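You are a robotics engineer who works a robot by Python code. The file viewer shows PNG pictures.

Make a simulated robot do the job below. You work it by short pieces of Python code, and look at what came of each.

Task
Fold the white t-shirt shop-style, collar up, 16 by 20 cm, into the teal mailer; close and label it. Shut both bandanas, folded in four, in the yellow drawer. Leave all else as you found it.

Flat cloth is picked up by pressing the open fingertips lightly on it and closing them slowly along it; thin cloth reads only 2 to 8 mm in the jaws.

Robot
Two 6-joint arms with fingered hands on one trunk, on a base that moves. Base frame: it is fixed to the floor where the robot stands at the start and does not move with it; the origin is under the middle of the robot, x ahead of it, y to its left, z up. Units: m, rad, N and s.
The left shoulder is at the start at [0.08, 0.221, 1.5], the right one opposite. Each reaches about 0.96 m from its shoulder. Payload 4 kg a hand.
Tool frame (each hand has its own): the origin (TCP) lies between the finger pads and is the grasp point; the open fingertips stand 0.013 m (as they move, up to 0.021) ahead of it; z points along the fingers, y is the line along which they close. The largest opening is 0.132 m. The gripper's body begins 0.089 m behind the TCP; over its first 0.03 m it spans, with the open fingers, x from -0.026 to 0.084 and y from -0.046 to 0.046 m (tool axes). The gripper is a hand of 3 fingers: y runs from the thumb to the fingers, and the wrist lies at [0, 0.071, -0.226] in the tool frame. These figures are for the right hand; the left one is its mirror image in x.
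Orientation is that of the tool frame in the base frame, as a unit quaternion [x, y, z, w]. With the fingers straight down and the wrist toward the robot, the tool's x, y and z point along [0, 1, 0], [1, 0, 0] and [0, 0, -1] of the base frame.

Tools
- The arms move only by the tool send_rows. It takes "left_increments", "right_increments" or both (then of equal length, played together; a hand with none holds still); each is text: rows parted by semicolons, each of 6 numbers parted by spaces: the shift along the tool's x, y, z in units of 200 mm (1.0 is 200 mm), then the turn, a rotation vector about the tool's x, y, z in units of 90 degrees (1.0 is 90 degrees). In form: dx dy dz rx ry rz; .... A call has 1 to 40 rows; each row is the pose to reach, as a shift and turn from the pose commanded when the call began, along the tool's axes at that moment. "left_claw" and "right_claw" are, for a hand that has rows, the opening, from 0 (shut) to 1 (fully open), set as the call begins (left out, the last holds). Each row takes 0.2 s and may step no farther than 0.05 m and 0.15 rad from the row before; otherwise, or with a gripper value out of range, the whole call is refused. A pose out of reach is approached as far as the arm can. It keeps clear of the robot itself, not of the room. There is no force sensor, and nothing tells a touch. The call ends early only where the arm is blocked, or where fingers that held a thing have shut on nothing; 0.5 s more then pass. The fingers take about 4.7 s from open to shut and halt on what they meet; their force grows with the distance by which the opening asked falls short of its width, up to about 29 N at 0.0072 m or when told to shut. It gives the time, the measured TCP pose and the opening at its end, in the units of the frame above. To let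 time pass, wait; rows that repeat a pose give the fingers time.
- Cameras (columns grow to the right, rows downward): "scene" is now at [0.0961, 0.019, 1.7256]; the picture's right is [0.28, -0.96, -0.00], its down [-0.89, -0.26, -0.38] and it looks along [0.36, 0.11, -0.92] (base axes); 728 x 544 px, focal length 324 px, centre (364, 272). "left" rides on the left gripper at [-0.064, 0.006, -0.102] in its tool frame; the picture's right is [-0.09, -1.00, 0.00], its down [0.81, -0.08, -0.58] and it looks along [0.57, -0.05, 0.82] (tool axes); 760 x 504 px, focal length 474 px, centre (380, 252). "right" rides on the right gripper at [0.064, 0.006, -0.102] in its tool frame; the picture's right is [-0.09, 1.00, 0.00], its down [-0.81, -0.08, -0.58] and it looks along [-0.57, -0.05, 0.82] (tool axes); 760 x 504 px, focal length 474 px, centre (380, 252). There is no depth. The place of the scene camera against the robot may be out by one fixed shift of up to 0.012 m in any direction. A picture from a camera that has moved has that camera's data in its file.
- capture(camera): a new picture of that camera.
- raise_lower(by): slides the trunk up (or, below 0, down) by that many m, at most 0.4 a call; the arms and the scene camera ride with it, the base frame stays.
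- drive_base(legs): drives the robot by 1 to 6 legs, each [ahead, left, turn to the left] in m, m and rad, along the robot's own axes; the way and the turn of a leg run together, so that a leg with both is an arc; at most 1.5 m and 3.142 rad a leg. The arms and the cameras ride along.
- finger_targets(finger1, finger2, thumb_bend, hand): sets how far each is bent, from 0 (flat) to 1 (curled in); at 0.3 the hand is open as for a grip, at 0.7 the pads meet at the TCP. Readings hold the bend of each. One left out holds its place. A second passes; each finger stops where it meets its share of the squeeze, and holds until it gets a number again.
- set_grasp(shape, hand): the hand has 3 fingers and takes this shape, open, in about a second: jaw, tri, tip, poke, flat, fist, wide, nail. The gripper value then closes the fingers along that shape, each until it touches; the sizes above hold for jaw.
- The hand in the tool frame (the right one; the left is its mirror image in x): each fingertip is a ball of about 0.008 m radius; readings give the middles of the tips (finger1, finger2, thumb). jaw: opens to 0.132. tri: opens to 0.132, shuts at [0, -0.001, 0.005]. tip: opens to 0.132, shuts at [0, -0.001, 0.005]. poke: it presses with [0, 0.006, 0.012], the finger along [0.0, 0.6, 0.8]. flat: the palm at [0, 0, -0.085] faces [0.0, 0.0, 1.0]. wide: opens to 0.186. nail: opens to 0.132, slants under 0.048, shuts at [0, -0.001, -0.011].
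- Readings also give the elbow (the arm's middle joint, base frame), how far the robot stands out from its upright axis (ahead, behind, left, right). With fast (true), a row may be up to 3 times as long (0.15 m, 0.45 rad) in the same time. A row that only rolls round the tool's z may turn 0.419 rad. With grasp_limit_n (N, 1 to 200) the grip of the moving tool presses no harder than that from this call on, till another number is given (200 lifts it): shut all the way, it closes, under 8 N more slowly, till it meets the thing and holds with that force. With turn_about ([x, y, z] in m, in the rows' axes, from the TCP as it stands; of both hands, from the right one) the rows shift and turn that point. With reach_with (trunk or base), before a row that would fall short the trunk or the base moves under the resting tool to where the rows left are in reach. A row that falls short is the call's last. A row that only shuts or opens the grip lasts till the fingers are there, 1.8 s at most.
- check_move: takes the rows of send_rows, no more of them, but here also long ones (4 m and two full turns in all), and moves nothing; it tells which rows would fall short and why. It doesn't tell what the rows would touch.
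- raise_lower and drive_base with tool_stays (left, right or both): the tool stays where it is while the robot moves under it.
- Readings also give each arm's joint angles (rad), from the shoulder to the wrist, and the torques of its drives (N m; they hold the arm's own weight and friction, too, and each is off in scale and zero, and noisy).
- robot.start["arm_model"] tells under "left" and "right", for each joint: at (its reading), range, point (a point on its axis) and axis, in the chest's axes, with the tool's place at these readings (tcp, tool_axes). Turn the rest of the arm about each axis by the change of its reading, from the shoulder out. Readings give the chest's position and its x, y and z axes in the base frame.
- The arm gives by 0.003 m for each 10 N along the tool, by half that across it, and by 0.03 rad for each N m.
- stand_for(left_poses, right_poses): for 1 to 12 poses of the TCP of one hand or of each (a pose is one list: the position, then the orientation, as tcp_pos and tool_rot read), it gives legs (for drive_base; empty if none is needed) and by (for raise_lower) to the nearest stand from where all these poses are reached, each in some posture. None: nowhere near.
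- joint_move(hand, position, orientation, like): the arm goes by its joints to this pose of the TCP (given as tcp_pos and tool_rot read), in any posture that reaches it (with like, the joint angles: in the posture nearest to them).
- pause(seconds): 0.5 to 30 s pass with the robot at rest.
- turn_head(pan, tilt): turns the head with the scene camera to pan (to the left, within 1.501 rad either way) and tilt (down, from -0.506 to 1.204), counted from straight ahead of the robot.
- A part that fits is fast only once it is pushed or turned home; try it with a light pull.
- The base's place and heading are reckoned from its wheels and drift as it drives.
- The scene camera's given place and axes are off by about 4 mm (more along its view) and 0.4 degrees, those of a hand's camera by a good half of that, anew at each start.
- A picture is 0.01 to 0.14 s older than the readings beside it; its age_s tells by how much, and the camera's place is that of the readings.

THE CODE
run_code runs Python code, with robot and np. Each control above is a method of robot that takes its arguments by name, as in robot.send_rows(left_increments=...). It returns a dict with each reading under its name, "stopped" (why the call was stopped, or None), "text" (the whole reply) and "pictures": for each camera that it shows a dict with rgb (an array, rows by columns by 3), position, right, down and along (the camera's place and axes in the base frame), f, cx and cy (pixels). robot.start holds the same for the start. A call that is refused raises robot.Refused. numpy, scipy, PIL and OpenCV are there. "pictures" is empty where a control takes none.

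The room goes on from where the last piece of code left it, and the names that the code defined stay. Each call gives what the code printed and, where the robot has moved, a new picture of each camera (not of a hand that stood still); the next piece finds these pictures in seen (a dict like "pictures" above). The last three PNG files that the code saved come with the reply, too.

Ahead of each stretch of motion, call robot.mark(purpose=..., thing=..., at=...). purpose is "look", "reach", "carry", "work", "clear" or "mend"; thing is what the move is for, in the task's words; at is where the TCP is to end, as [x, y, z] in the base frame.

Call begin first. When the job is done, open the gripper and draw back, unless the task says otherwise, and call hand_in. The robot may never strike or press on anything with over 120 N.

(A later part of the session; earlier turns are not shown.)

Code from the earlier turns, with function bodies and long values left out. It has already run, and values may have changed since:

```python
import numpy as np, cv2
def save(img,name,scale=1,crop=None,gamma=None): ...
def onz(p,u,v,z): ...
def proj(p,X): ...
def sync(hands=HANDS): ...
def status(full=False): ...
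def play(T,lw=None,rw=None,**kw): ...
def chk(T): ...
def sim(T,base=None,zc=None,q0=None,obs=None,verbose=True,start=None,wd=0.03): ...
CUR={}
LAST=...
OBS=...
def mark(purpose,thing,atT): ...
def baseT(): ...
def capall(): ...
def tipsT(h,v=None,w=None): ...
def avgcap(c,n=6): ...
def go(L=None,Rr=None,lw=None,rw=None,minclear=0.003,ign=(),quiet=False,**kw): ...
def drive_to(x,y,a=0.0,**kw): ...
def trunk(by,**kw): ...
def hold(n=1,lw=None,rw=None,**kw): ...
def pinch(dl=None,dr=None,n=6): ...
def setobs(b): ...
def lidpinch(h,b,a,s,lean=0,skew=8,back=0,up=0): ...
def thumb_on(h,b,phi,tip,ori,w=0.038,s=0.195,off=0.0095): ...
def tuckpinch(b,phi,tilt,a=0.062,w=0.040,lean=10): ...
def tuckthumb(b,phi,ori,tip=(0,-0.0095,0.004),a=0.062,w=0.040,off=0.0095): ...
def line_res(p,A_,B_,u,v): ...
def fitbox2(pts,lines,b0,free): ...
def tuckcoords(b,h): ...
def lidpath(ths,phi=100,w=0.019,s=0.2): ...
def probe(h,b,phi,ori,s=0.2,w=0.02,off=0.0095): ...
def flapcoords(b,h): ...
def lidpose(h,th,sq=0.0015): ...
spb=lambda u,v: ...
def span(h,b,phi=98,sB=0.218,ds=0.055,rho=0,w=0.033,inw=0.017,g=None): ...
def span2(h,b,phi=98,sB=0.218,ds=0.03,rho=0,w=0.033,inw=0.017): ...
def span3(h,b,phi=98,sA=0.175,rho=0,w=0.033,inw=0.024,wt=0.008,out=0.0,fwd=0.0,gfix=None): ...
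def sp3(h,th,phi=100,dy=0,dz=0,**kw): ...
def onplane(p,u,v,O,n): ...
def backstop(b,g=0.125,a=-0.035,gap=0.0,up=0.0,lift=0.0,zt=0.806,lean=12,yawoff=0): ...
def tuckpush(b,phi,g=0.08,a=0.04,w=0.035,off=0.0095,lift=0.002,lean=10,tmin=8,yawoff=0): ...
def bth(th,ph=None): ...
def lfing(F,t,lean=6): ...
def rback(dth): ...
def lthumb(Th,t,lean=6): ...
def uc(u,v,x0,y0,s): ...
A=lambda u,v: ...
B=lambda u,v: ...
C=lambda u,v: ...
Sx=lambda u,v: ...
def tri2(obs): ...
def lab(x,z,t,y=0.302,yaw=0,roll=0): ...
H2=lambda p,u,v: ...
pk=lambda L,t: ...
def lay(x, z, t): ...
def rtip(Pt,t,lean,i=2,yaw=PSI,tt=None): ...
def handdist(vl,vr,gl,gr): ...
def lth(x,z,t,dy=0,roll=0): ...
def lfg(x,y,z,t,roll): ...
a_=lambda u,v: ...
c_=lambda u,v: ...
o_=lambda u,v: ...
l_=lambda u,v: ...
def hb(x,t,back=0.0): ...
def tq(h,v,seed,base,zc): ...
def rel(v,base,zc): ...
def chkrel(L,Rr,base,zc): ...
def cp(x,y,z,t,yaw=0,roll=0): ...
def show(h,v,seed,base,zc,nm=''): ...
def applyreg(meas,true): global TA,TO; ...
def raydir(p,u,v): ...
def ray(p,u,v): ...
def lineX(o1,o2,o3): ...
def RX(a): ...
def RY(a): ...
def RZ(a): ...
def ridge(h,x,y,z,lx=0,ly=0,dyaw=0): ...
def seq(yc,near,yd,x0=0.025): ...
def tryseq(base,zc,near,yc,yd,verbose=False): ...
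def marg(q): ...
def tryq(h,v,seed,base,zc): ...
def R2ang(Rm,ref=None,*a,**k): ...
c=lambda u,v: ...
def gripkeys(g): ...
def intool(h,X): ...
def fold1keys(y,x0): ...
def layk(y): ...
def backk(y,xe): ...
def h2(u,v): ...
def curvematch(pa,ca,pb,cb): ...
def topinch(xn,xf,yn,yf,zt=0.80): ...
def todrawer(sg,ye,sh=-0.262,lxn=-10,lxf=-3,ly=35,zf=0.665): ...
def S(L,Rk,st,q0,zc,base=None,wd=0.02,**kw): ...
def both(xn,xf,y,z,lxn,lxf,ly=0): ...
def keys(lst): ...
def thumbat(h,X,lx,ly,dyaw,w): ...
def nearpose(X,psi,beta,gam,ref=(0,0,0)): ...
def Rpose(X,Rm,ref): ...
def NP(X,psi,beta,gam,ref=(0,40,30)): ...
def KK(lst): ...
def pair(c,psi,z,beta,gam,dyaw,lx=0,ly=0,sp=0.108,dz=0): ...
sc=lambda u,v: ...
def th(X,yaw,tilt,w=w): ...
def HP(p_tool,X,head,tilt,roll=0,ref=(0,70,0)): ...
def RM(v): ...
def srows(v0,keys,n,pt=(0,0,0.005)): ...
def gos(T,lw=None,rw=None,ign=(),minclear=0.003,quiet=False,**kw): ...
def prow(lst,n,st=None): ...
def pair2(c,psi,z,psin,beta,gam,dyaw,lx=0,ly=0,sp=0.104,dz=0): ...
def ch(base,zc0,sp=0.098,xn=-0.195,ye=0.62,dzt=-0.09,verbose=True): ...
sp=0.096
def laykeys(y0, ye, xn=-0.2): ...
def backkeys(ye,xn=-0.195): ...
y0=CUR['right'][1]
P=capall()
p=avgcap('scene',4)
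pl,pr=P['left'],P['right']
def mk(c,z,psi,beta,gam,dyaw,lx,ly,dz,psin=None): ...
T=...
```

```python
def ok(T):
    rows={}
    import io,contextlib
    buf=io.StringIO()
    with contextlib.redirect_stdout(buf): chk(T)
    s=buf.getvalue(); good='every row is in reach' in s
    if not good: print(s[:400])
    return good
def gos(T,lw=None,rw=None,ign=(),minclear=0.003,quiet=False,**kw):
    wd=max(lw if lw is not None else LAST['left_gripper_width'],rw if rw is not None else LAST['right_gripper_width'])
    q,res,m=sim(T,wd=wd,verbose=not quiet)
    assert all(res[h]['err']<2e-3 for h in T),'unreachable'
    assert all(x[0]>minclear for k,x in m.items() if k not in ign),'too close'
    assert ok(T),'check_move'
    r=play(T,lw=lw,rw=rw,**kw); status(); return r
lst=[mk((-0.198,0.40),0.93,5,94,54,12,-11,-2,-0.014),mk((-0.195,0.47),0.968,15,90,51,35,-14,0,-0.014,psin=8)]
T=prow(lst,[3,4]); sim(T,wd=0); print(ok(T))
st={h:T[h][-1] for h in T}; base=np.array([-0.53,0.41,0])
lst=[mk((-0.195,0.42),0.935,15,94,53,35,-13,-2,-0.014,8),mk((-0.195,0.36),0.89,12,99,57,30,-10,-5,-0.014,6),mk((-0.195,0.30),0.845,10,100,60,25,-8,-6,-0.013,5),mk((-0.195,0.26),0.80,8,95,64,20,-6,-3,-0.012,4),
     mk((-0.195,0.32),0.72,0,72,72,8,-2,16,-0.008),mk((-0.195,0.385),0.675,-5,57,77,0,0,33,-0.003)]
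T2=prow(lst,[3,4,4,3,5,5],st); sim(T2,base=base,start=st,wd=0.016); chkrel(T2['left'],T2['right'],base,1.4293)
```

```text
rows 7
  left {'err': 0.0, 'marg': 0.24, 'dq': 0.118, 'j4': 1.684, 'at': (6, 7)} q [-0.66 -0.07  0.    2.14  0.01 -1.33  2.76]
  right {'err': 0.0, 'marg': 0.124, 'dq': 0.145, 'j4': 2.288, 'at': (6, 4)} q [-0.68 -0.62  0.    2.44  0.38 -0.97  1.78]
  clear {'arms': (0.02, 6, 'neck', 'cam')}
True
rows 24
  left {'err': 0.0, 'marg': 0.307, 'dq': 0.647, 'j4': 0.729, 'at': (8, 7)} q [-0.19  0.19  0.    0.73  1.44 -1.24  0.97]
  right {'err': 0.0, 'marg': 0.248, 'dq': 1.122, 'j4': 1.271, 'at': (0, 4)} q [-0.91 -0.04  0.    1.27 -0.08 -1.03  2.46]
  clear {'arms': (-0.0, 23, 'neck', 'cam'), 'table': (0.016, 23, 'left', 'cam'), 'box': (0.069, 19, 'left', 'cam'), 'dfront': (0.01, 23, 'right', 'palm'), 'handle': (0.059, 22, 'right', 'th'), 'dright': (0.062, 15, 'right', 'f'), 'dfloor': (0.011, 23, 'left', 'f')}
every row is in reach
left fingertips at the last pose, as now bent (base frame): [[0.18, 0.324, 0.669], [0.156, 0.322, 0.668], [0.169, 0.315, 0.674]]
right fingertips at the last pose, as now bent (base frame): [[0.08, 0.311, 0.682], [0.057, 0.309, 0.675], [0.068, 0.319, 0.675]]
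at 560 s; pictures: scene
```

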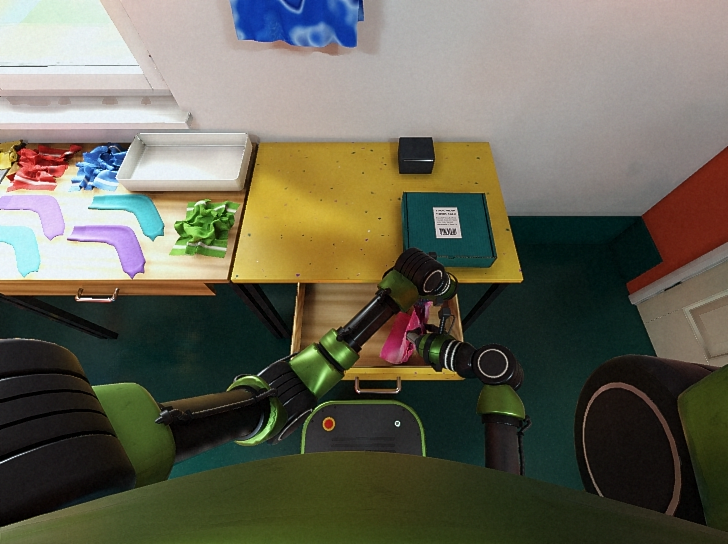

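```python
import inspect
P=capall()
print(CUR, baseT())
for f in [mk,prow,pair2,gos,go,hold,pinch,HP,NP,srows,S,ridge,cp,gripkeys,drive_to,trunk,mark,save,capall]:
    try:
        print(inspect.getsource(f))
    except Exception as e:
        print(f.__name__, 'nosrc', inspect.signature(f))
save(P['scene']['rgb'],'s.png',2)
save(P['left']['rgb'],'l.png',1)
save(P['right']['rgb'],'r.png',1)
```

```text
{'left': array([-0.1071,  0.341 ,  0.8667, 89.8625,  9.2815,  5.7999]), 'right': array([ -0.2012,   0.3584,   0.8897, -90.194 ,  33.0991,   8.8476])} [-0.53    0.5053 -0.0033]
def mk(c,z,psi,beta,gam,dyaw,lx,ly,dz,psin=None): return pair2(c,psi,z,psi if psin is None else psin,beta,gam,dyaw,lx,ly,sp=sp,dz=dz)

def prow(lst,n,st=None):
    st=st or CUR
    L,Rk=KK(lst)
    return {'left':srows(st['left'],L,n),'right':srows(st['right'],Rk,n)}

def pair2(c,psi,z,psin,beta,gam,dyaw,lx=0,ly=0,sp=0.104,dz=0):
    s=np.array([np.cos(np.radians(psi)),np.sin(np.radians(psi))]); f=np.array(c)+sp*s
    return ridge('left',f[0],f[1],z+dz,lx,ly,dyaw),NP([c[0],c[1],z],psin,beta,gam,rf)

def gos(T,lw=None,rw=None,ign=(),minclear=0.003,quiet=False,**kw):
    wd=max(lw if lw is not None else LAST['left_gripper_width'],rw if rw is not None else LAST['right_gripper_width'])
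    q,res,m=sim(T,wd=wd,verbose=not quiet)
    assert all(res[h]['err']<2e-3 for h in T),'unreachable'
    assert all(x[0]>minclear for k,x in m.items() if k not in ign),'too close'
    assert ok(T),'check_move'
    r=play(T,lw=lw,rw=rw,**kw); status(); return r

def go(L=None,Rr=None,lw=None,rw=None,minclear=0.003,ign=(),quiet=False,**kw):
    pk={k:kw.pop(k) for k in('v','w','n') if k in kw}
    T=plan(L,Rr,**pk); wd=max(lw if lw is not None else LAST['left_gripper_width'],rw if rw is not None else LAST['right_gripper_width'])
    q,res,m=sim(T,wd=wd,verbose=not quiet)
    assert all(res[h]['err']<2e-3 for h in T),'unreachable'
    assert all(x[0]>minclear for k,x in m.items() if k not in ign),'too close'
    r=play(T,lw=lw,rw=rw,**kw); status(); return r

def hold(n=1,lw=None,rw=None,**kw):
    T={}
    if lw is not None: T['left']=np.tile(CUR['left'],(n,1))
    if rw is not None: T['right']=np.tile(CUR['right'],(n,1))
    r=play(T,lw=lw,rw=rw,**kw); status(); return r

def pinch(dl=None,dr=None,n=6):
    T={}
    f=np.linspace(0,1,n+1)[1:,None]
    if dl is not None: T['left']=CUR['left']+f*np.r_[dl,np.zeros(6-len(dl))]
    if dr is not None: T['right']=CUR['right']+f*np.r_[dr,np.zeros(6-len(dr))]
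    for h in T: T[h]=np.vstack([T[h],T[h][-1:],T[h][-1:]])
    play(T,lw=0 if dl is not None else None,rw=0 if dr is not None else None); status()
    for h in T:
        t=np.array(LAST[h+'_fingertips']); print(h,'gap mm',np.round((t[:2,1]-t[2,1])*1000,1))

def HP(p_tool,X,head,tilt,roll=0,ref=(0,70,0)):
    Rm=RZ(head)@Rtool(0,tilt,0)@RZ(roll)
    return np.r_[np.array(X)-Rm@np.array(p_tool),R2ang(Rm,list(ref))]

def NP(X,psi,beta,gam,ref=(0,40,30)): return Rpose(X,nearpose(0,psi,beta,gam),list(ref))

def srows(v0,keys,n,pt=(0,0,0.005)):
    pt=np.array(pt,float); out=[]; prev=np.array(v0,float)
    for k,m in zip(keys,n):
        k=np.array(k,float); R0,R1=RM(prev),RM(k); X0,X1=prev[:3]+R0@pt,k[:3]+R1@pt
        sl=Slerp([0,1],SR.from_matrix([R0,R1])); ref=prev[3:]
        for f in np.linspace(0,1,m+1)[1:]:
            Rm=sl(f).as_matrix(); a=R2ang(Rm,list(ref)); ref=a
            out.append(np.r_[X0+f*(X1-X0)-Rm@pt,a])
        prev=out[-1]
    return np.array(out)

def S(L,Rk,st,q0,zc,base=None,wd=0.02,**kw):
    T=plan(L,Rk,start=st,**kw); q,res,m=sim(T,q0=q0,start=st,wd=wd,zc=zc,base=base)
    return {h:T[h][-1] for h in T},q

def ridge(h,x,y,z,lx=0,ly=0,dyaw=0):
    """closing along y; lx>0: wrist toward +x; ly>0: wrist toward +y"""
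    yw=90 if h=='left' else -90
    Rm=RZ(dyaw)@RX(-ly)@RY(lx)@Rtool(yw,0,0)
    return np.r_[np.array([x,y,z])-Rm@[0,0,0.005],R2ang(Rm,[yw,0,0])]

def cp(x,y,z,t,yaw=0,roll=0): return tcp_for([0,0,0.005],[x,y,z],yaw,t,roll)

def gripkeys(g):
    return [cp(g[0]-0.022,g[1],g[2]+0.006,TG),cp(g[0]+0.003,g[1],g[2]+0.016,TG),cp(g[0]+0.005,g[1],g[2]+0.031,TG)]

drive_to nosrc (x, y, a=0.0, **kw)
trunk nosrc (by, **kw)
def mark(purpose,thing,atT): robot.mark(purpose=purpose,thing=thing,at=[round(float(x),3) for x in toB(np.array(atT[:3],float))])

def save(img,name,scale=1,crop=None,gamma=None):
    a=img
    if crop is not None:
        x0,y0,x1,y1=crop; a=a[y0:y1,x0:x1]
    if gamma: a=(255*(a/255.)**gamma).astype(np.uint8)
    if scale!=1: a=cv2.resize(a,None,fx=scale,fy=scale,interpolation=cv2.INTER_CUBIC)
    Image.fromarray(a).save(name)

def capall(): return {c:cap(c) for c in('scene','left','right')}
at 560 s; pictures: s.png, l.png, r.png
```

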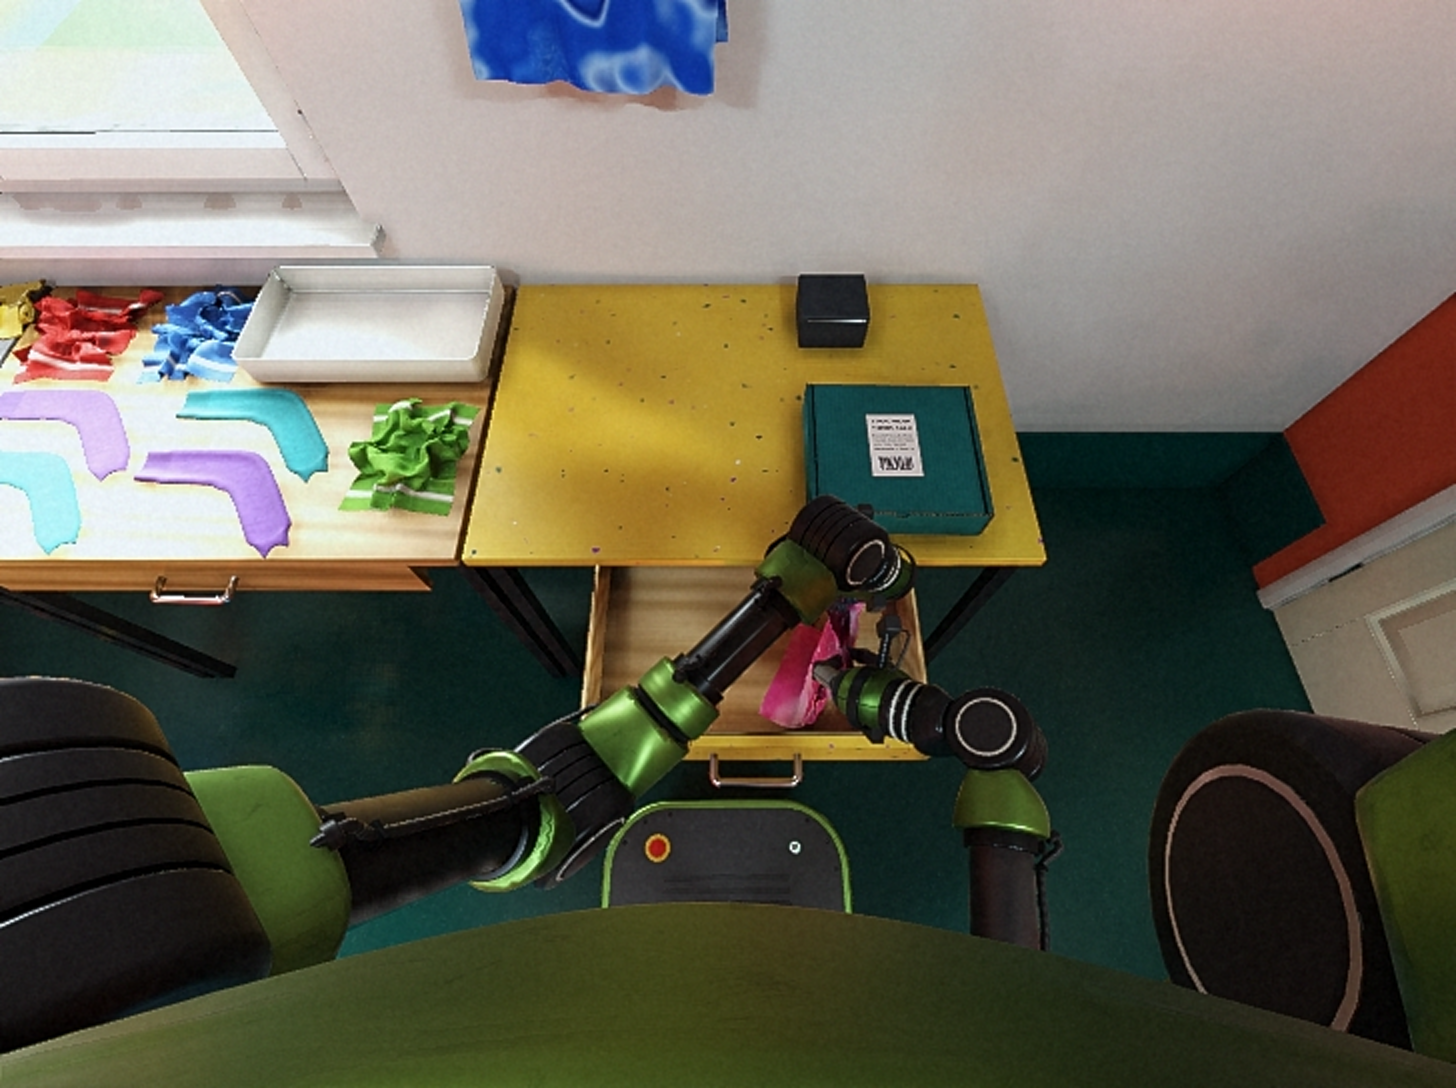

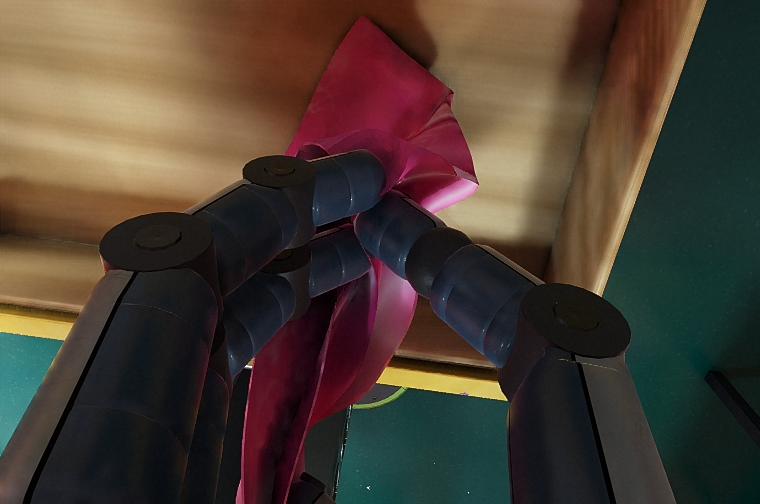

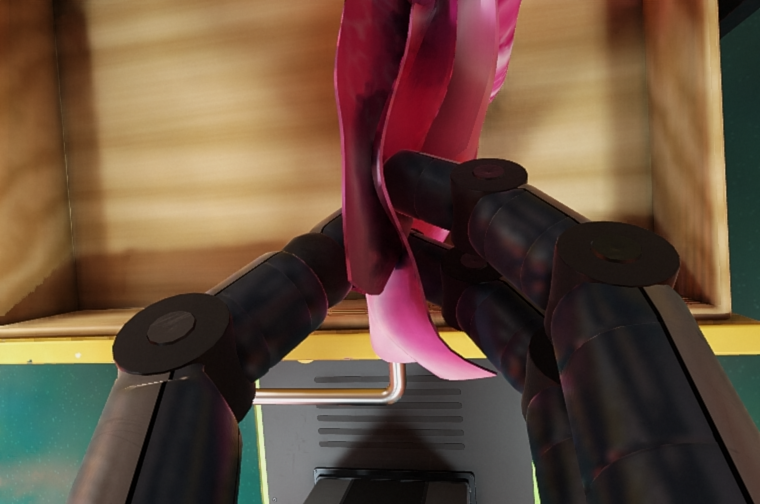

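```python
T=prow([mk((-0.198,0.40),0.93,5,94,54,12,-11,-2,-0.014),mk((-0.195,0.47),0.968,15,90,51,35,-14,0,-0.014,psin=8)],[3,4])
mark('mend','pink bandana',T['right'][-1])
gos(T)
P=capall()
save(P['scene']['rgb'],'s.png',4,crop=(270,250,490,410))
save(P['left']['rgb'],'l.png',1)
save(P['right']['rgb'],'r.png',1)
```

```text
rows 7
  left {'err': 0.0, 'marg': 0.24, 'dq': 0.118, 'j4': 1.684, 'at': (6, 7)} q [-0.66 -0.07  0.    2.14  0.01 -1.33  2.76]
  right {'err': 0.0, 'marg': 0.124, 'dq': 0.145, 'j4': 2.288, 'at': (6, 4)} q [-0.68 -0.62  0.    2.44  0.38 -0.97  1.78]
  clear {'arms': (0.02, 6, 'neck', 'cam')}
left T [-0.1035  0.4935  0.9584] [125.6  11.3   7.9] err mm [-0.2 -0.7 -0.5] w 0.0 bend [0.71, 0.71, 0.7]
right T [-0.1984  0.4698  0.9717] [-79.5  38.7   6.7] err mm [-0.3  0.3 -0.2] w 0.0 bend [0.7, 0.71, 0.7]
t 561.9 base T [-0.53    0.5053] -0.0033 chest z 1.4293
at 563 s; pictures: scene, right, left, s.png, l.png, r.png
```

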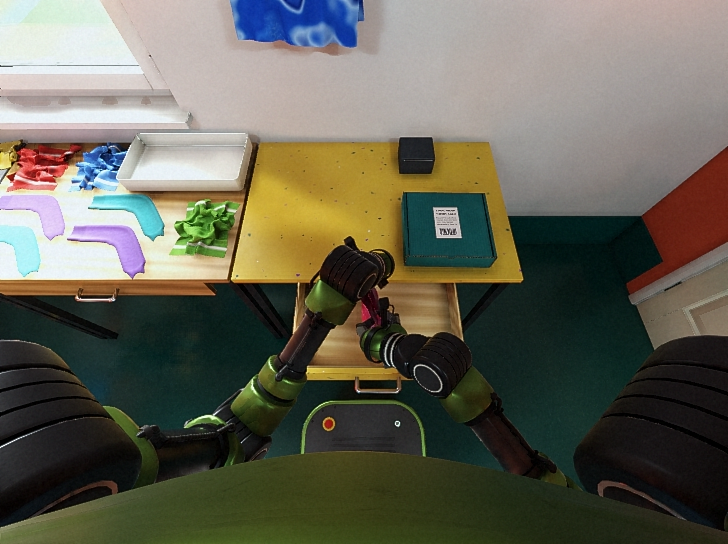

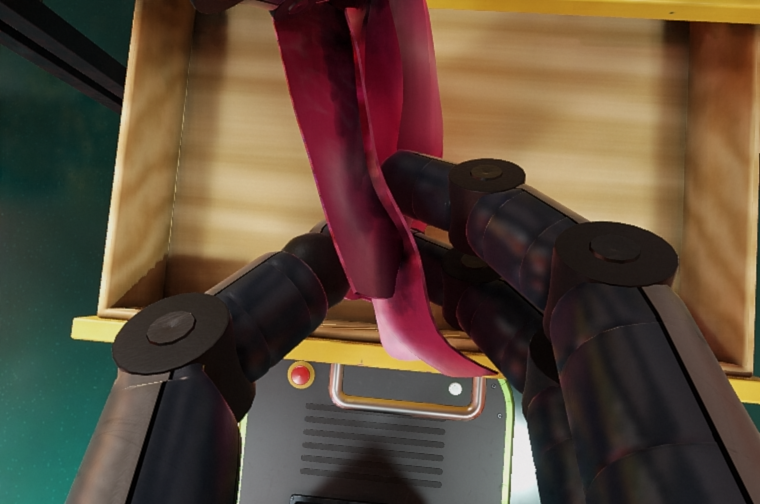

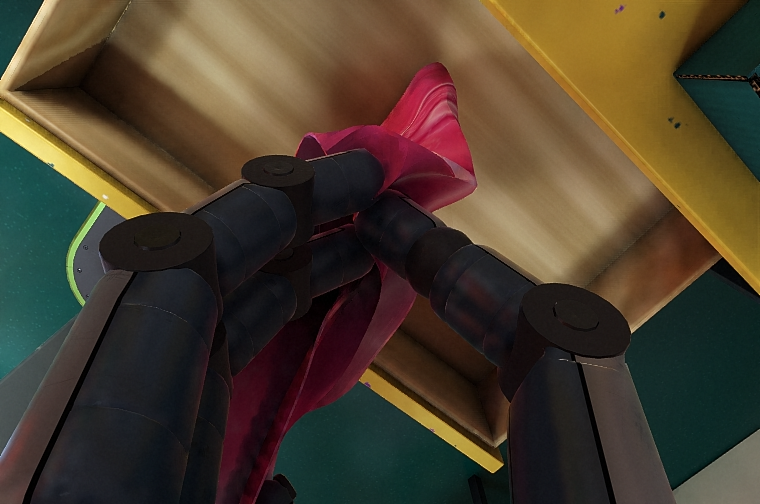

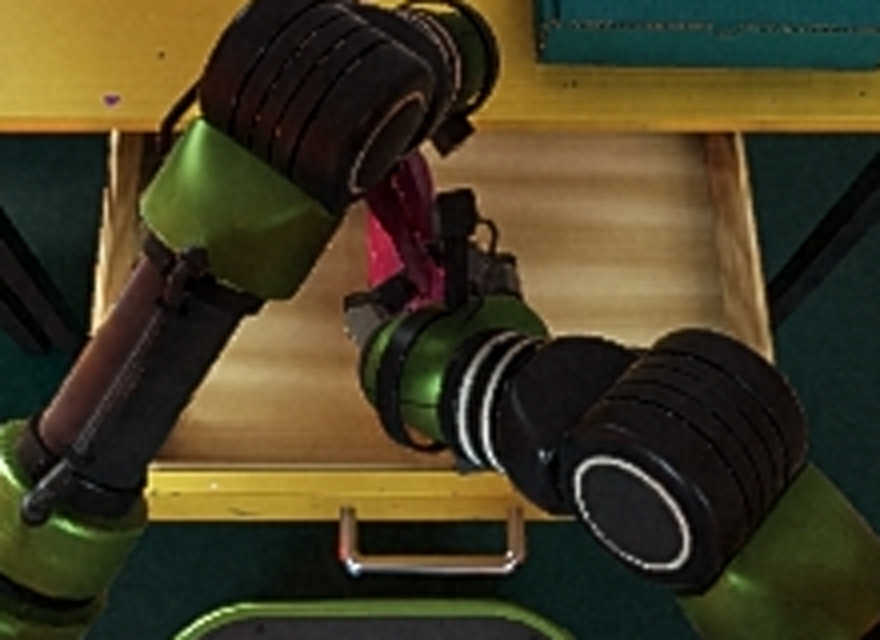

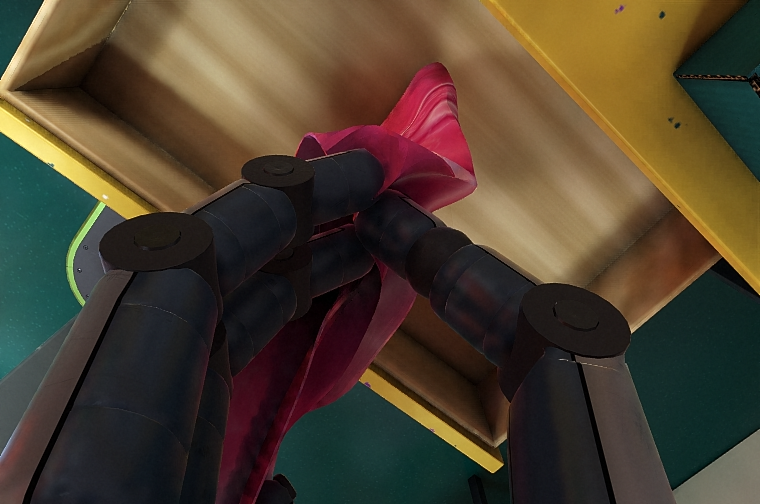

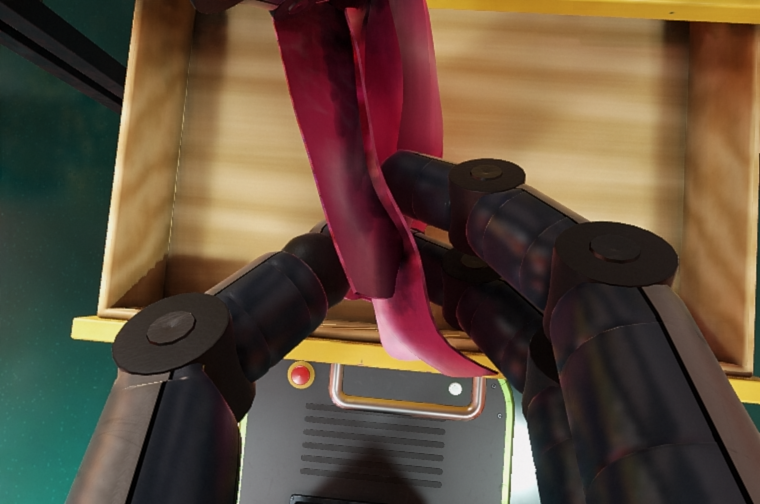

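```python
for z in (0.65,0.67,0.69):
    print(z,onz(P['left'],438,63,z))
print(onz(P['scene'],270+372/4,250+290/4,0.67))
# project candidates in the right cam
for X in ([-0.05,0.45,0.665],[-0.2,0.45,0.665],[-0.2,0.5,0.665]):
    print(X,proj(P['right'],X),proj(P['left'],X),proj(P['scene'],X))
save(P['scene']['rgb'],'s.png',10,crop=(345,280,405,340),gamma=0.7)
```

```text
0.65 [-0.0339  0.4761  0.65  ]
0.67 [-0.0358  0.4782  0.67  ]
0.69 [-0.0376  0.4802  0.69  ]
[-0.1047  0.4993  0.67  ]
[-0.05, 0.45, 0.665] [433.8274 110.48  ] [450.413  100.6311] [377.9824 306.7035]
[-0.2, 0.45, 0.665] [422.7298 274.4444] [338.2742 231.8587] [379.4678 352.933 ]
[-0.2, 0.5, 0.665] [367.0675 270.4246] [294.0798 197.8454] [363.0574 353.1072]
at 563 s; pictures: s.png
```

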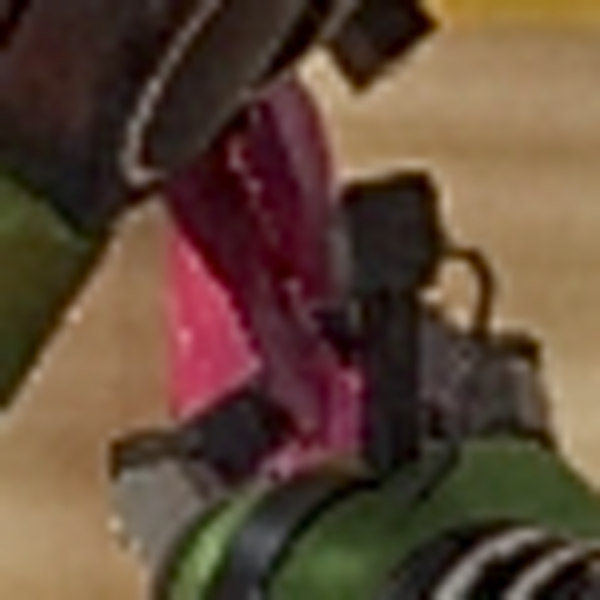

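```python
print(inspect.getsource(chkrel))
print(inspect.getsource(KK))
LAY=[mk((-0.195,0.42),0.935,15,94,53,35,-13,-2,-0.014,8),mk((-0.195,0.36),0.89,12,99,57,30,-10,-5,-0.014,6),mk((-0.195,0.30),0.845,10,100,60,25,-8,-6,-0.013,5),mk((-0.195,0.26),0.80,8,95,64,20,-6,-3,-0.012,4)]
BACK=[mk((-0.195,0.32),0.72,0,72,72,8,-2,16,-0.008),mk((-0.195,0.385),0.675,-5,57,74,0,2,33,-0.003)]
for by in (0.445,0.41):
    print('base y',by)
    for k in LAY+BACK:
        print(np.round(k[1],3), chkrel(k[0],k[1],[-0.53,by,0],1.429))
```

```text
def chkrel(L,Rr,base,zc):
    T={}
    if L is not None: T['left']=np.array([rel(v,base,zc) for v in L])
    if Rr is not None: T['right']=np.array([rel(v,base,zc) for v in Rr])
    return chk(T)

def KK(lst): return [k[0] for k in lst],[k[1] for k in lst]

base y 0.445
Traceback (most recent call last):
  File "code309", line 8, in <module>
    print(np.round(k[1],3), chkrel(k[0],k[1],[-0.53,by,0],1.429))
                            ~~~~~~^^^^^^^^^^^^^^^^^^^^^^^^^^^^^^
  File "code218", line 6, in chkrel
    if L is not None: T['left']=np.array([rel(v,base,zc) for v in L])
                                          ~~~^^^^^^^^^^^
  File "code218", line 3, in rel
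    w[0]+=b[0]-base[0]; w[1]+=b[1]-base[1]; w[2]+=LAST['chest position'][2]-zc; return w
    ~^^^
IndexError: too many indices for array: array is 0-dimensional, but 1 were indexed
at 563 s; pictures: none, as the robot has not moved
```

```python
for by in (0.445,0.41):
    L,Rk=KK(LAY+BACK)
    print('base y',by); print(chkrel(L,Rk,[-0.53,by,0],1.429))
```

```text
base y 0.445
right hand would fall short: row 3, 4 (row 3: the arm would meet the robot's body; short by 0.006 m and 0.0 rad; another posture of the arm reaches the last pose; with reach_with the robot looks for a place from which the rows are in reach)
left fingertips at the last pose, as now bent (base frame): [[0.185, 0.29, 0.668], [0.161, 0.287, 0.669], [0.174, 0.281, 0.675]]
right fingertips at the last pose, as now bent (base frame): [[0.085, 0.278, 0.682], [0.062, 0.274, 0.676], [0.073, 0.285, 0.675]]
None
base y 0.41
every row is in reach
left fingertips at the last pose, as now bent (base frame): [[0.18, 0.325, 0.668], [0.156, 0.322, 0.669], [0.169, 0.315, 0.675]]
right fingertips at the last pose, as now bent (base frame): [[0.08, 0.312, 0.682], [0.057, 0.308, 0.676], [0.068, 0.319, 0.675]]
None
at 563 s; pictures: scene
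```

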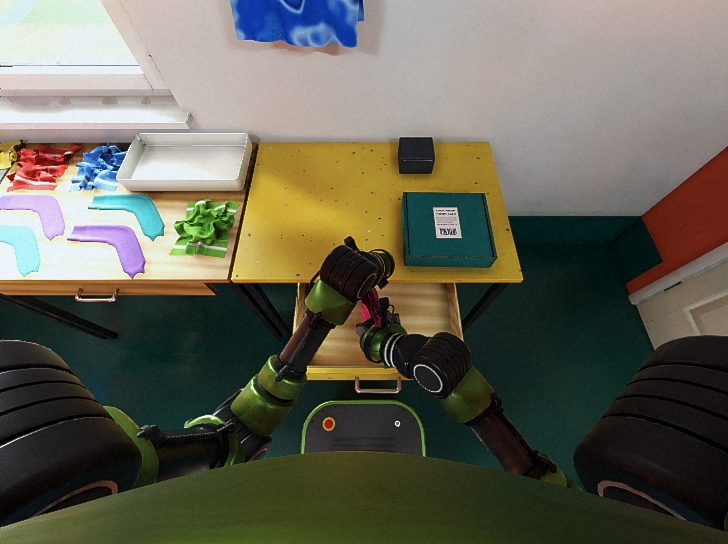

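```python
mark('carry','pink bandana',LAY[1][1])
drive_to(-0.53,0.41,0.0,tool_stays='both')
sync(); status()
T=prow(LAY[:2],[3,3])
gos(T)
P=capall()
save(P['scene']['rgb'],'s.png',4,crop=(240,250,460,410))
```

```text
left T [-0.1031  0.4912  0.9584] [125.7  11.4   7.8] err mm [0. 0. 0.] w 0.0 bend [0.71, 0.71, 0.7]
right T [-0.1981  0.467   0.9711] [-79.5  38.7   6.3] err mm [0. 0. 0.] w 0.0 bend [0.7, 0.71, 0.7]
t 565.5 base T [-0.5292  0.402 ] -0.0023 chest z 1.4293
left T [-0.1031  0.4912  0.9584] [125.7  11.4   7.8] err mm [0. 0. 0.] w 0.0 bend [0.71, 0.71, 0.7]
right T [-0.1981  0.467   0.9711] [-79.5  38.7   6.3] err mm [0. 0. 0.] w 0.0 bend [0.7, 0.71, 0.7]
t 565.5 base T [-0.5292  0.402 ] -0.0023 chest z 1.4293
rows 6
  left {'err': 0.0, 'marg': 0.328, 'dq': 0.081, 'j4': 1.898, 'at': (5, 7)} q [-0.65 -0.05  0.    1.9   0.11 -1.23  2.67]
  right {'err': 0.0, 'marg': 0.26, 'dq': 0.169, 'j4': 2.22, 'at': (0, 4)} q [-0.45 -0.63  0.    2.22  0.79 -0.89  1.46]
  clear {'arms': (0.022, 0, 'neck', 'cam')}
left T [-0.1025  0.3787  0.8811] [120.    6.    9.5] err mm [-0.9 -0.4  0.2] w 0.0 bend [0.71, 0.71, 0.7]
right T [-0.1969  0.3587  0.8935] [-82.9  32.1  12.8] err mm [ 0.7 -0.3 -0.6] w 0.0 bend [0.7, 0.71, 0.7]
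t 568.1 base T [-0.5292  0.402 ] -0.0023 chest z 1.4293
at 569 s; pictures: scene, right, left, s.png
```

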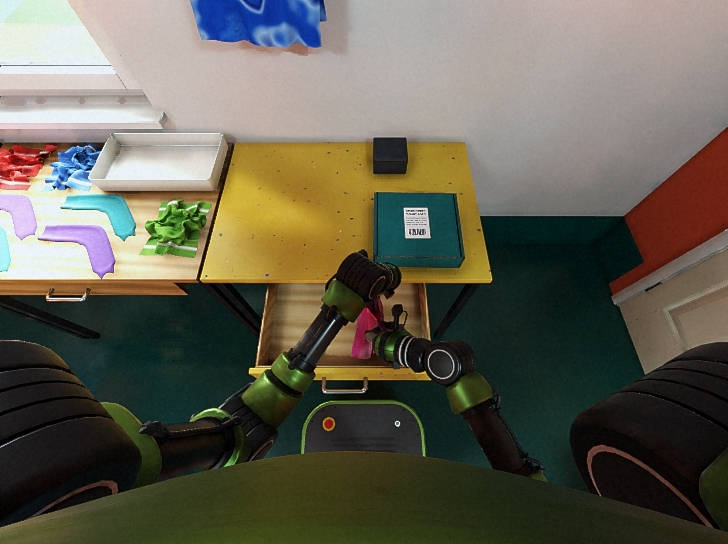

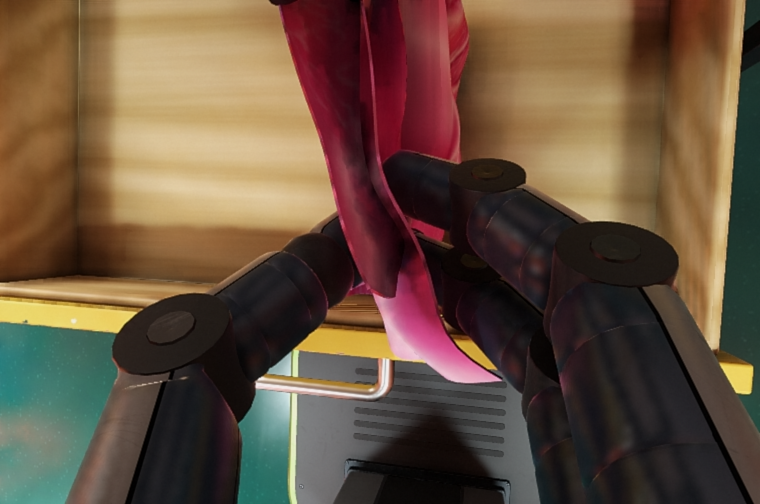

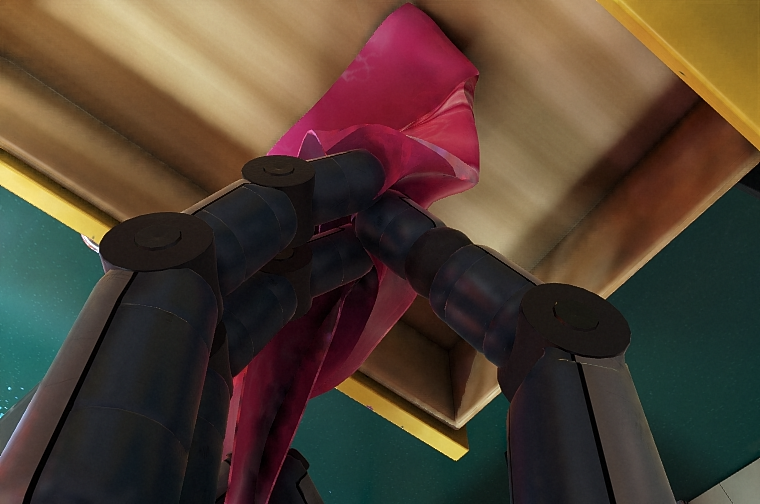

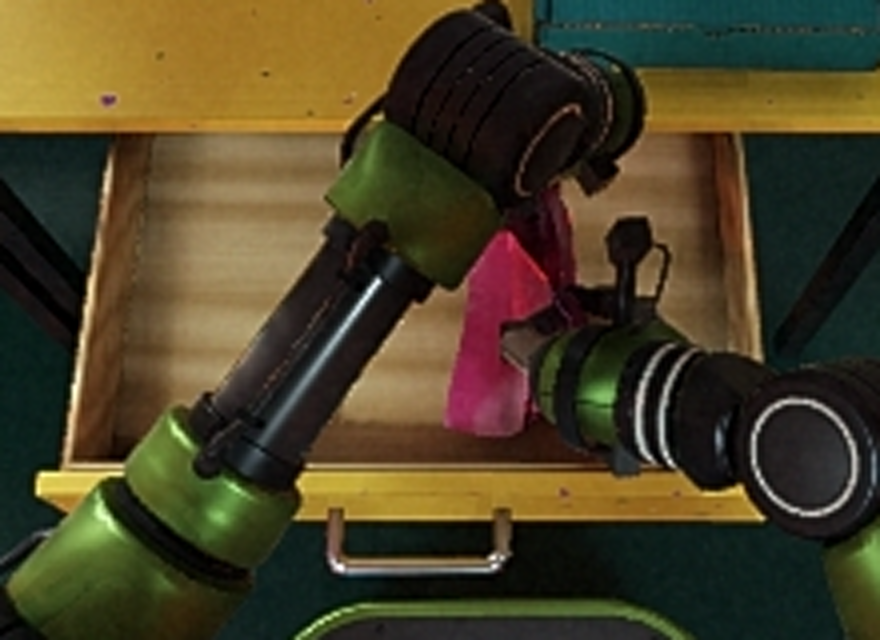

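```python
z=0.645
print('left cam: far corner',onz(P['left'],408,3,z),'edge',onz(P['left'],330,90,z),onz(P['left'],272,148,z),'fold side',onz(P['left'],478,72,z))
for uv in [(446,428),(470,275),(520,432)]:
    print('scene',onz(P['scene'],240+uv[0]/4,250+uv[1]/4,z))
print('drawer right wall floor', onz(P['left'],660,160,0.641), onz(P['left'],540,262,0.641),'front', onz(P['left'],100,130,0.641))
print('scene drawer', onz(P['scene'],240+115/4,250+440/4,0.641), onz(P['scene'],240+152/4,250+140/4,0.641), onz(P['scene'],240+708/4,250+140/4,0.641))
```

```text
left cam: far corner [-0.0479  0.4117  0.645 ] edge [-0.1237  0.4242  0.645 ] [-0.1846  0.4375  0.645 ] fold side [-0.054   0.3474  0.645 ]
scene [-0.2071  0.4387  0.645 ]
scene [-0.0836  0.4201  0.645 ]
scene [-0.2106  0.3815  0.645 ]
drawer right wall floor [-0.0237  0.2014  0.641 ] [-0.1359  0.2123  0.641 ] front [-0.2537  0.5539  0.641 ]
scene drawer [-0.2131  0.6944  0.641 ] [0.042  0.6944 0.641 ] [0.0377 0.2151 0.641 ]
at 569 s; pictures: none, as the robot has not moved
```

```python
K=[mk((-0.200,0.30),0.848,9,100,60,25,-8,-6,-0.013,5),mk((-0.204,0.262),0.80,4,95,64,18,-6,-3,-0.012,2)]
T=prow(K,[3,3])
mark('work','pink bandana',K[-1][1])
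gos(T)
P=capall()
save(P['scene']['rgb'],'s.png',4,crop=(260,250,480,410))
```

```text
rows 6
  left {'err': 0.0, 'marg': 0.309, 'dq': 0.083, 'j4': 1.446, 'at': (2, 7)} q [-0.8   0.12  0.    1.45  0.24 -0.96  2.57]
  right {'err': 0.0, 'marg': 0.376, 'dq': 0.144, 'j4': 2.007, 'at': (0, 4)} q [ 0.07 -0.61  0.    2.01  0.9  -1.2   1.05]
  clear {'arms': (0.02, 5, 'neck', 'cam'), 'dfront': (0.065, 5, 'right', 'f'), 'dright': (0.074, 5, 'left', 'th')}
left T [-0.1091  0.268   0.7925] [108.3   4.6   5.1] err mm [-0.4 -0.3 -0.5] w 0.0 bend [0.71, 0.71, 0.7]
right T [-0.2057  0.261   0.8042] [-87.7  26.1   6.1] err mm [ 0.5 -0.5 -0.3] w 0.0 bend [0.7, 0.71, 0.7]
t 570.3 base T [-0.5292  0.402 ] -0.0023 chest z 1.4293
at 571 s; pictures: scene, right, left, s.png
```

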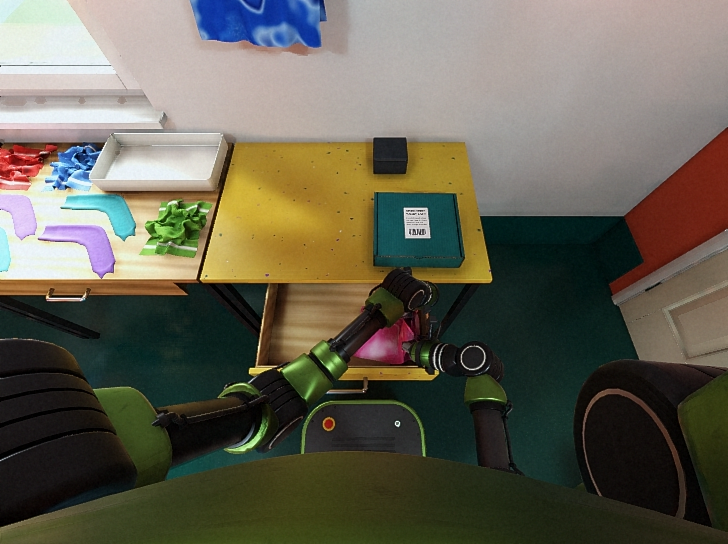

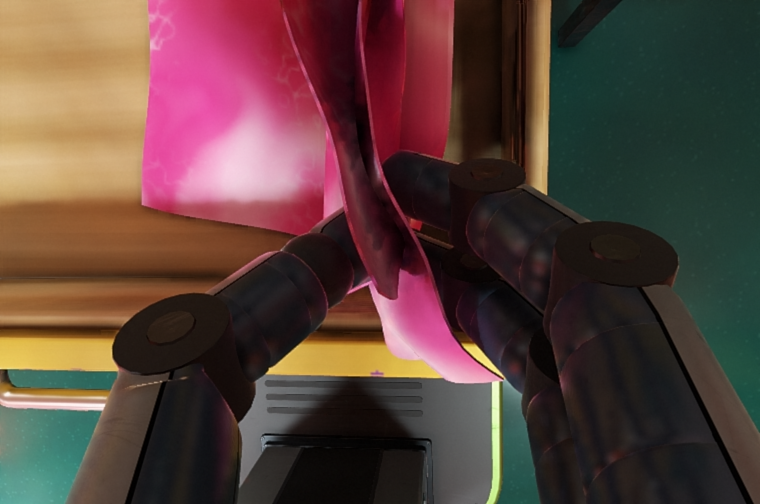

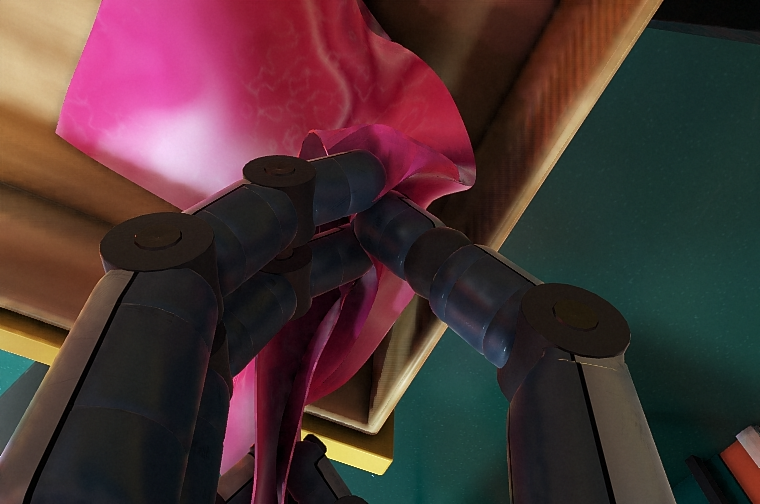

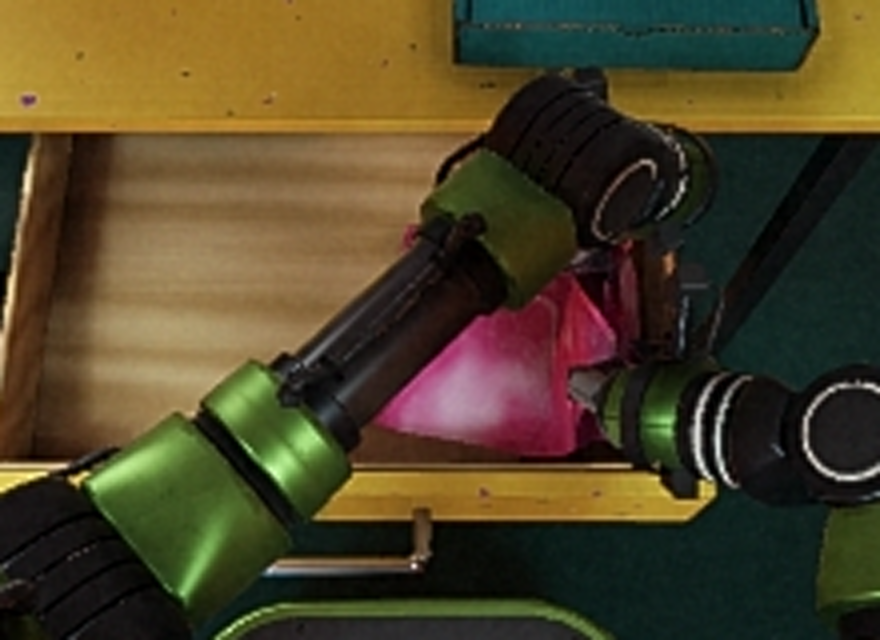

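```python
z=0.645
print('R cam: near corner',onz(P['right'],141,205,z),'tail edge',onz(P['right'],150,0,z),'near edge',onz(P['right'],290,234,z))
print('L cam: near corner',onz(P['left'],56,133,z),'tail edge',onz(P['left'],102,0,z),'near edge',onz(P['left'],180,209,z),'fold edge',onz(P['left'],363,0,z),onz(P['left'],392,38,z))
for uv in [(372,424),(412,226),(560,455)]:
    print('scene',onz(P['scene'],260+uv[0]/4,250+uv[1]/4,z))
print(tipsT('left'),tipsT('right'))
```

```text
R cam: near corner [-0.2014  0.4349  0.645 ] tail edge [-0.0827  0.4133  0.645 ] near edge [-0.2226  0.3393  0.645 ]
L cam: near corner [-0.1995  0.4339  0.645 ] tail edge [-0.12    0.4182  0.645 ] near edge [-0.2165  0.3587  0.645 ] fold edge [-0.0681  0.2995  0.645 ] [-0.0778  0.2797  0.645 ]
scene [-0.2041  0.4339  0.645 ]
scene [-0.0411  0.4017  0.645 ]
scene [-0.2289  0.2899  0.645 ]
[[-0.0994  0.2773  0.789 ]
 [-0.1221  0.2694  0.7866]
 [-0.1069  0.2641  0.7893]] [[-0.1919  0.2555  0.8037]
 [-0.2138  0.2582  0.7934]
 [-0.2046  0.266   0.8012]]
at 571 s; pictures: none, as the robot has not moved
```

```python
def tryK(K,n):
    T=prow(K,n); q,res,m=sim(T,wd=0.0); print(ok(T)); return T
for gam,lx,dy in ((74,2,0),(72,3,-6),(70,4,-10)):
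    print(gam,lx,dy)
    K=[mk((-0.206,0.285),0.772,-3,86,67,10,-3,4,-0.011,-2),mk((-0.204,0.328),0.742,-10,75,70,4,0,14,-0.010,-6),mk((-0.200,0.372),0.703,-16,64,gam,dy*0.6,lx,25,-0.007,-9),mk((-0.197,0.397),0.673,-19,57,gam,dy,lx,33,-0.003,-11)]
    T=tryK(K,[2,2,2,2])
print(OBS)
```

```text
74 2 0
rows 8
  left {'err': 0.0, 'marg': 0.609, 'dq': 0.235, 'j4': 0.706, 'at': (0, 7)} q [-0.2   0.2   0.    0.71  1.44 -1.26  0.98]
  right {'err': 0.0, 'marg': 0.367, 'dq': 0.364, 'j4': 1.199, 'at': (7, 7)} q [-0.97  0.02  0.    1.2  -0.16 -1.01  2.63]
  clear {'arms': (-0.001, 7, 'neck', 'cam'), 'table': (0.018, 7, 'left', 'cam'), 'box': (0.069, 4, 'left', 'cam'), 'dfront': (0.008, 7, 'right', 'palm'), 'handle': (0.054, 7, 'right', 'f'), 'dright': (0.063, 1, 'left', 'th'), 'dfloor': (0.013, 7, 'left', 'f')}
True
72 3 -6
rows 8
  left {'err': 0.0, 'marg': 0.504, 'dq': 0.266, 'j4': 0.539, 'at': (7, 4)} q [-0.19  0.3   0.    0.54  1.38 -1.34  0.92]
  right {'err': 0.0, 'marg': 0.353, 'dq': 0.364, 'j4': 1.203, 'at': (7, 7)} q [-0.99  0.01  0.    1.2  -0.19 -0.99  2.65]
  clear {'arms': (0.012, 3, 'neck', 'cam'), 'table': (0.01, 7, 'left', 'cam'), 'box': (0.064, 5, 'left', 'cam'), 'dfront': (0.004, 7, 'right', 'palm'), 'handle': (0.053, 7, 'right', 'palm'), 'dright': (0.063, 1, 'left', 'th'), 'dfloor': (0.013, 7, 'left', 'f')}
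True
70 4 -10
rows 8
  left {'err': 0.0, 'marg': 0.231, 'dq': 0.458, 'j4': 0.266, 'at': (7, 4)} q [-0.19  0.45  0.    0.27  1.35 -1.37  0.8 ]
  right {'err': 0.0, 'marg': 0.337, 'dq': 0.364, 'j4': 1.206, 'at': (7, 7)} q [-1.01 -0.    0.    1.21 -0.23 -0.98  2.66]
  clear {'arms': (0.012, 3, 'neck', 'cam'), 'table': (0.005, 7, 'left', 'cam'), 'box': (0.059, 5, 'left', 'cam'), 'dfront': (0.001, 7, 'right', 'palm'), 'handle': (0.05, 7, 'right', 'palm'), 'dright': (0.063, 1, 'left', 'th'), 'dfloor': (0.013, 7, 'left', 'f')}
True
{'table': ((0, 0, 0.725), (0.6, 0.91, 0.76)), 'wall': ((0.62, -1, 0), (0.7, 2, 2)), 'rail': ((0.485, 0.02, 1.33), (0.62, 0.88, 1.35)), 'tray': ((0.3, 0.92, 0.7), (0.62, 1.35, 0.83)), 'disp': ((0.433, 0.243, 0.75), (0.542, 0.362, 0.835)), 'box': ((0.045, 0.092, 0.75), (0.296, 0.368, 0.828)), 'dfront': ((-0.272, 0.19, 0.63), (-0.245, 0.72, 0.735)), 'handle': ((-0.316, 0.385, 0.675), (-0.27, 0.52, 0.692)), 'dleft': ((-0.25, 0.696, 0.63), (0, 0.708, 0.72)), 'dright': ((-0.25, 0.203, 0.63), (0, 0.214, 0.72)), 'dfloor': ((-0.25, 0.2, 0.6), (0, 0.7, 0.641))}
at 571 s; pictures: scene
```

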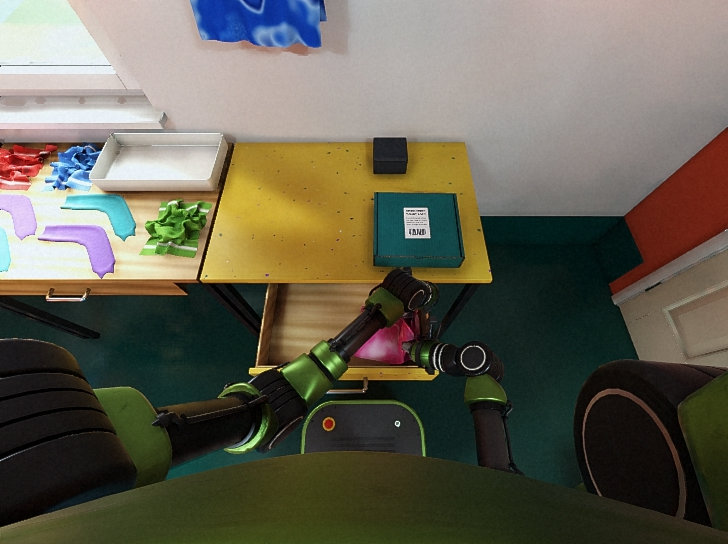

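```python
gam,lx,dy=72,2,-5
K=[mk((-0.206,0.285),0.772,-3,86,67,10,-3,4,-0.011,-2),mk((-0.204,0.328),0.742,-10,75,69,4,0,14,-0.010,-6),mk((-0.199,0.375),0.70,-16,64,gam,dy*0.6,lx,25,-0.007,-9)]
T=prow(K,[2,3,3])
gos(T)
P=capall()
save(P['scene']['rgb'],'s.png',5,crop=(300,260,460,390))
```

```text
rows 8
  left {'err': 0.0, 'marg': 0.609, 'dq': 0.191, 'j4': 0.977, 'at': (0, 7)} q [-0.3   0.13  0.    0.98  1.26 -1.19  1.25]
  right {'err': 0.0, 'marg': 0.49, 'dq': 0.257, 'j4': 1.477, 'at': (7, 7)} q [-0.92 -0.16  0.    1.48 -0.1  -0.98  2.51]
  clear {'arms': (0.012, 7, 'neck', 'cam'), 'table': (0.028, 7, 'left', 'cam'), 'box': (0.066, 6, 'left', 'cam'), 'dfront': (0.022, 7, 'right', 'f'), 'handle': (0.06, 7, 'right', 'f'), 'dright': (0.063, 1, 'left', 'th'), 'dfloor': (0.038, 7, 'left', 'f')}
left T [-0.1065  0.3518  0.6968] [ 87.4  -3.1 -24.7] err mm [-0.1  1.2 -0.7] w 0.0 bend [0.71, 0.71, 0.7]
right T [-0.2     0.3776  0.7041] [-98.6  14.  -28.4] err mm [ 0.2  0.3 -0.2] w 0.0 bend [0.71, 0.71, 0.7]
t 572.7 base T [-0.5292  0.402 ] -0.0023 chest z 1.4293
at 573 s; pictures: scene, right, left, s.png
```

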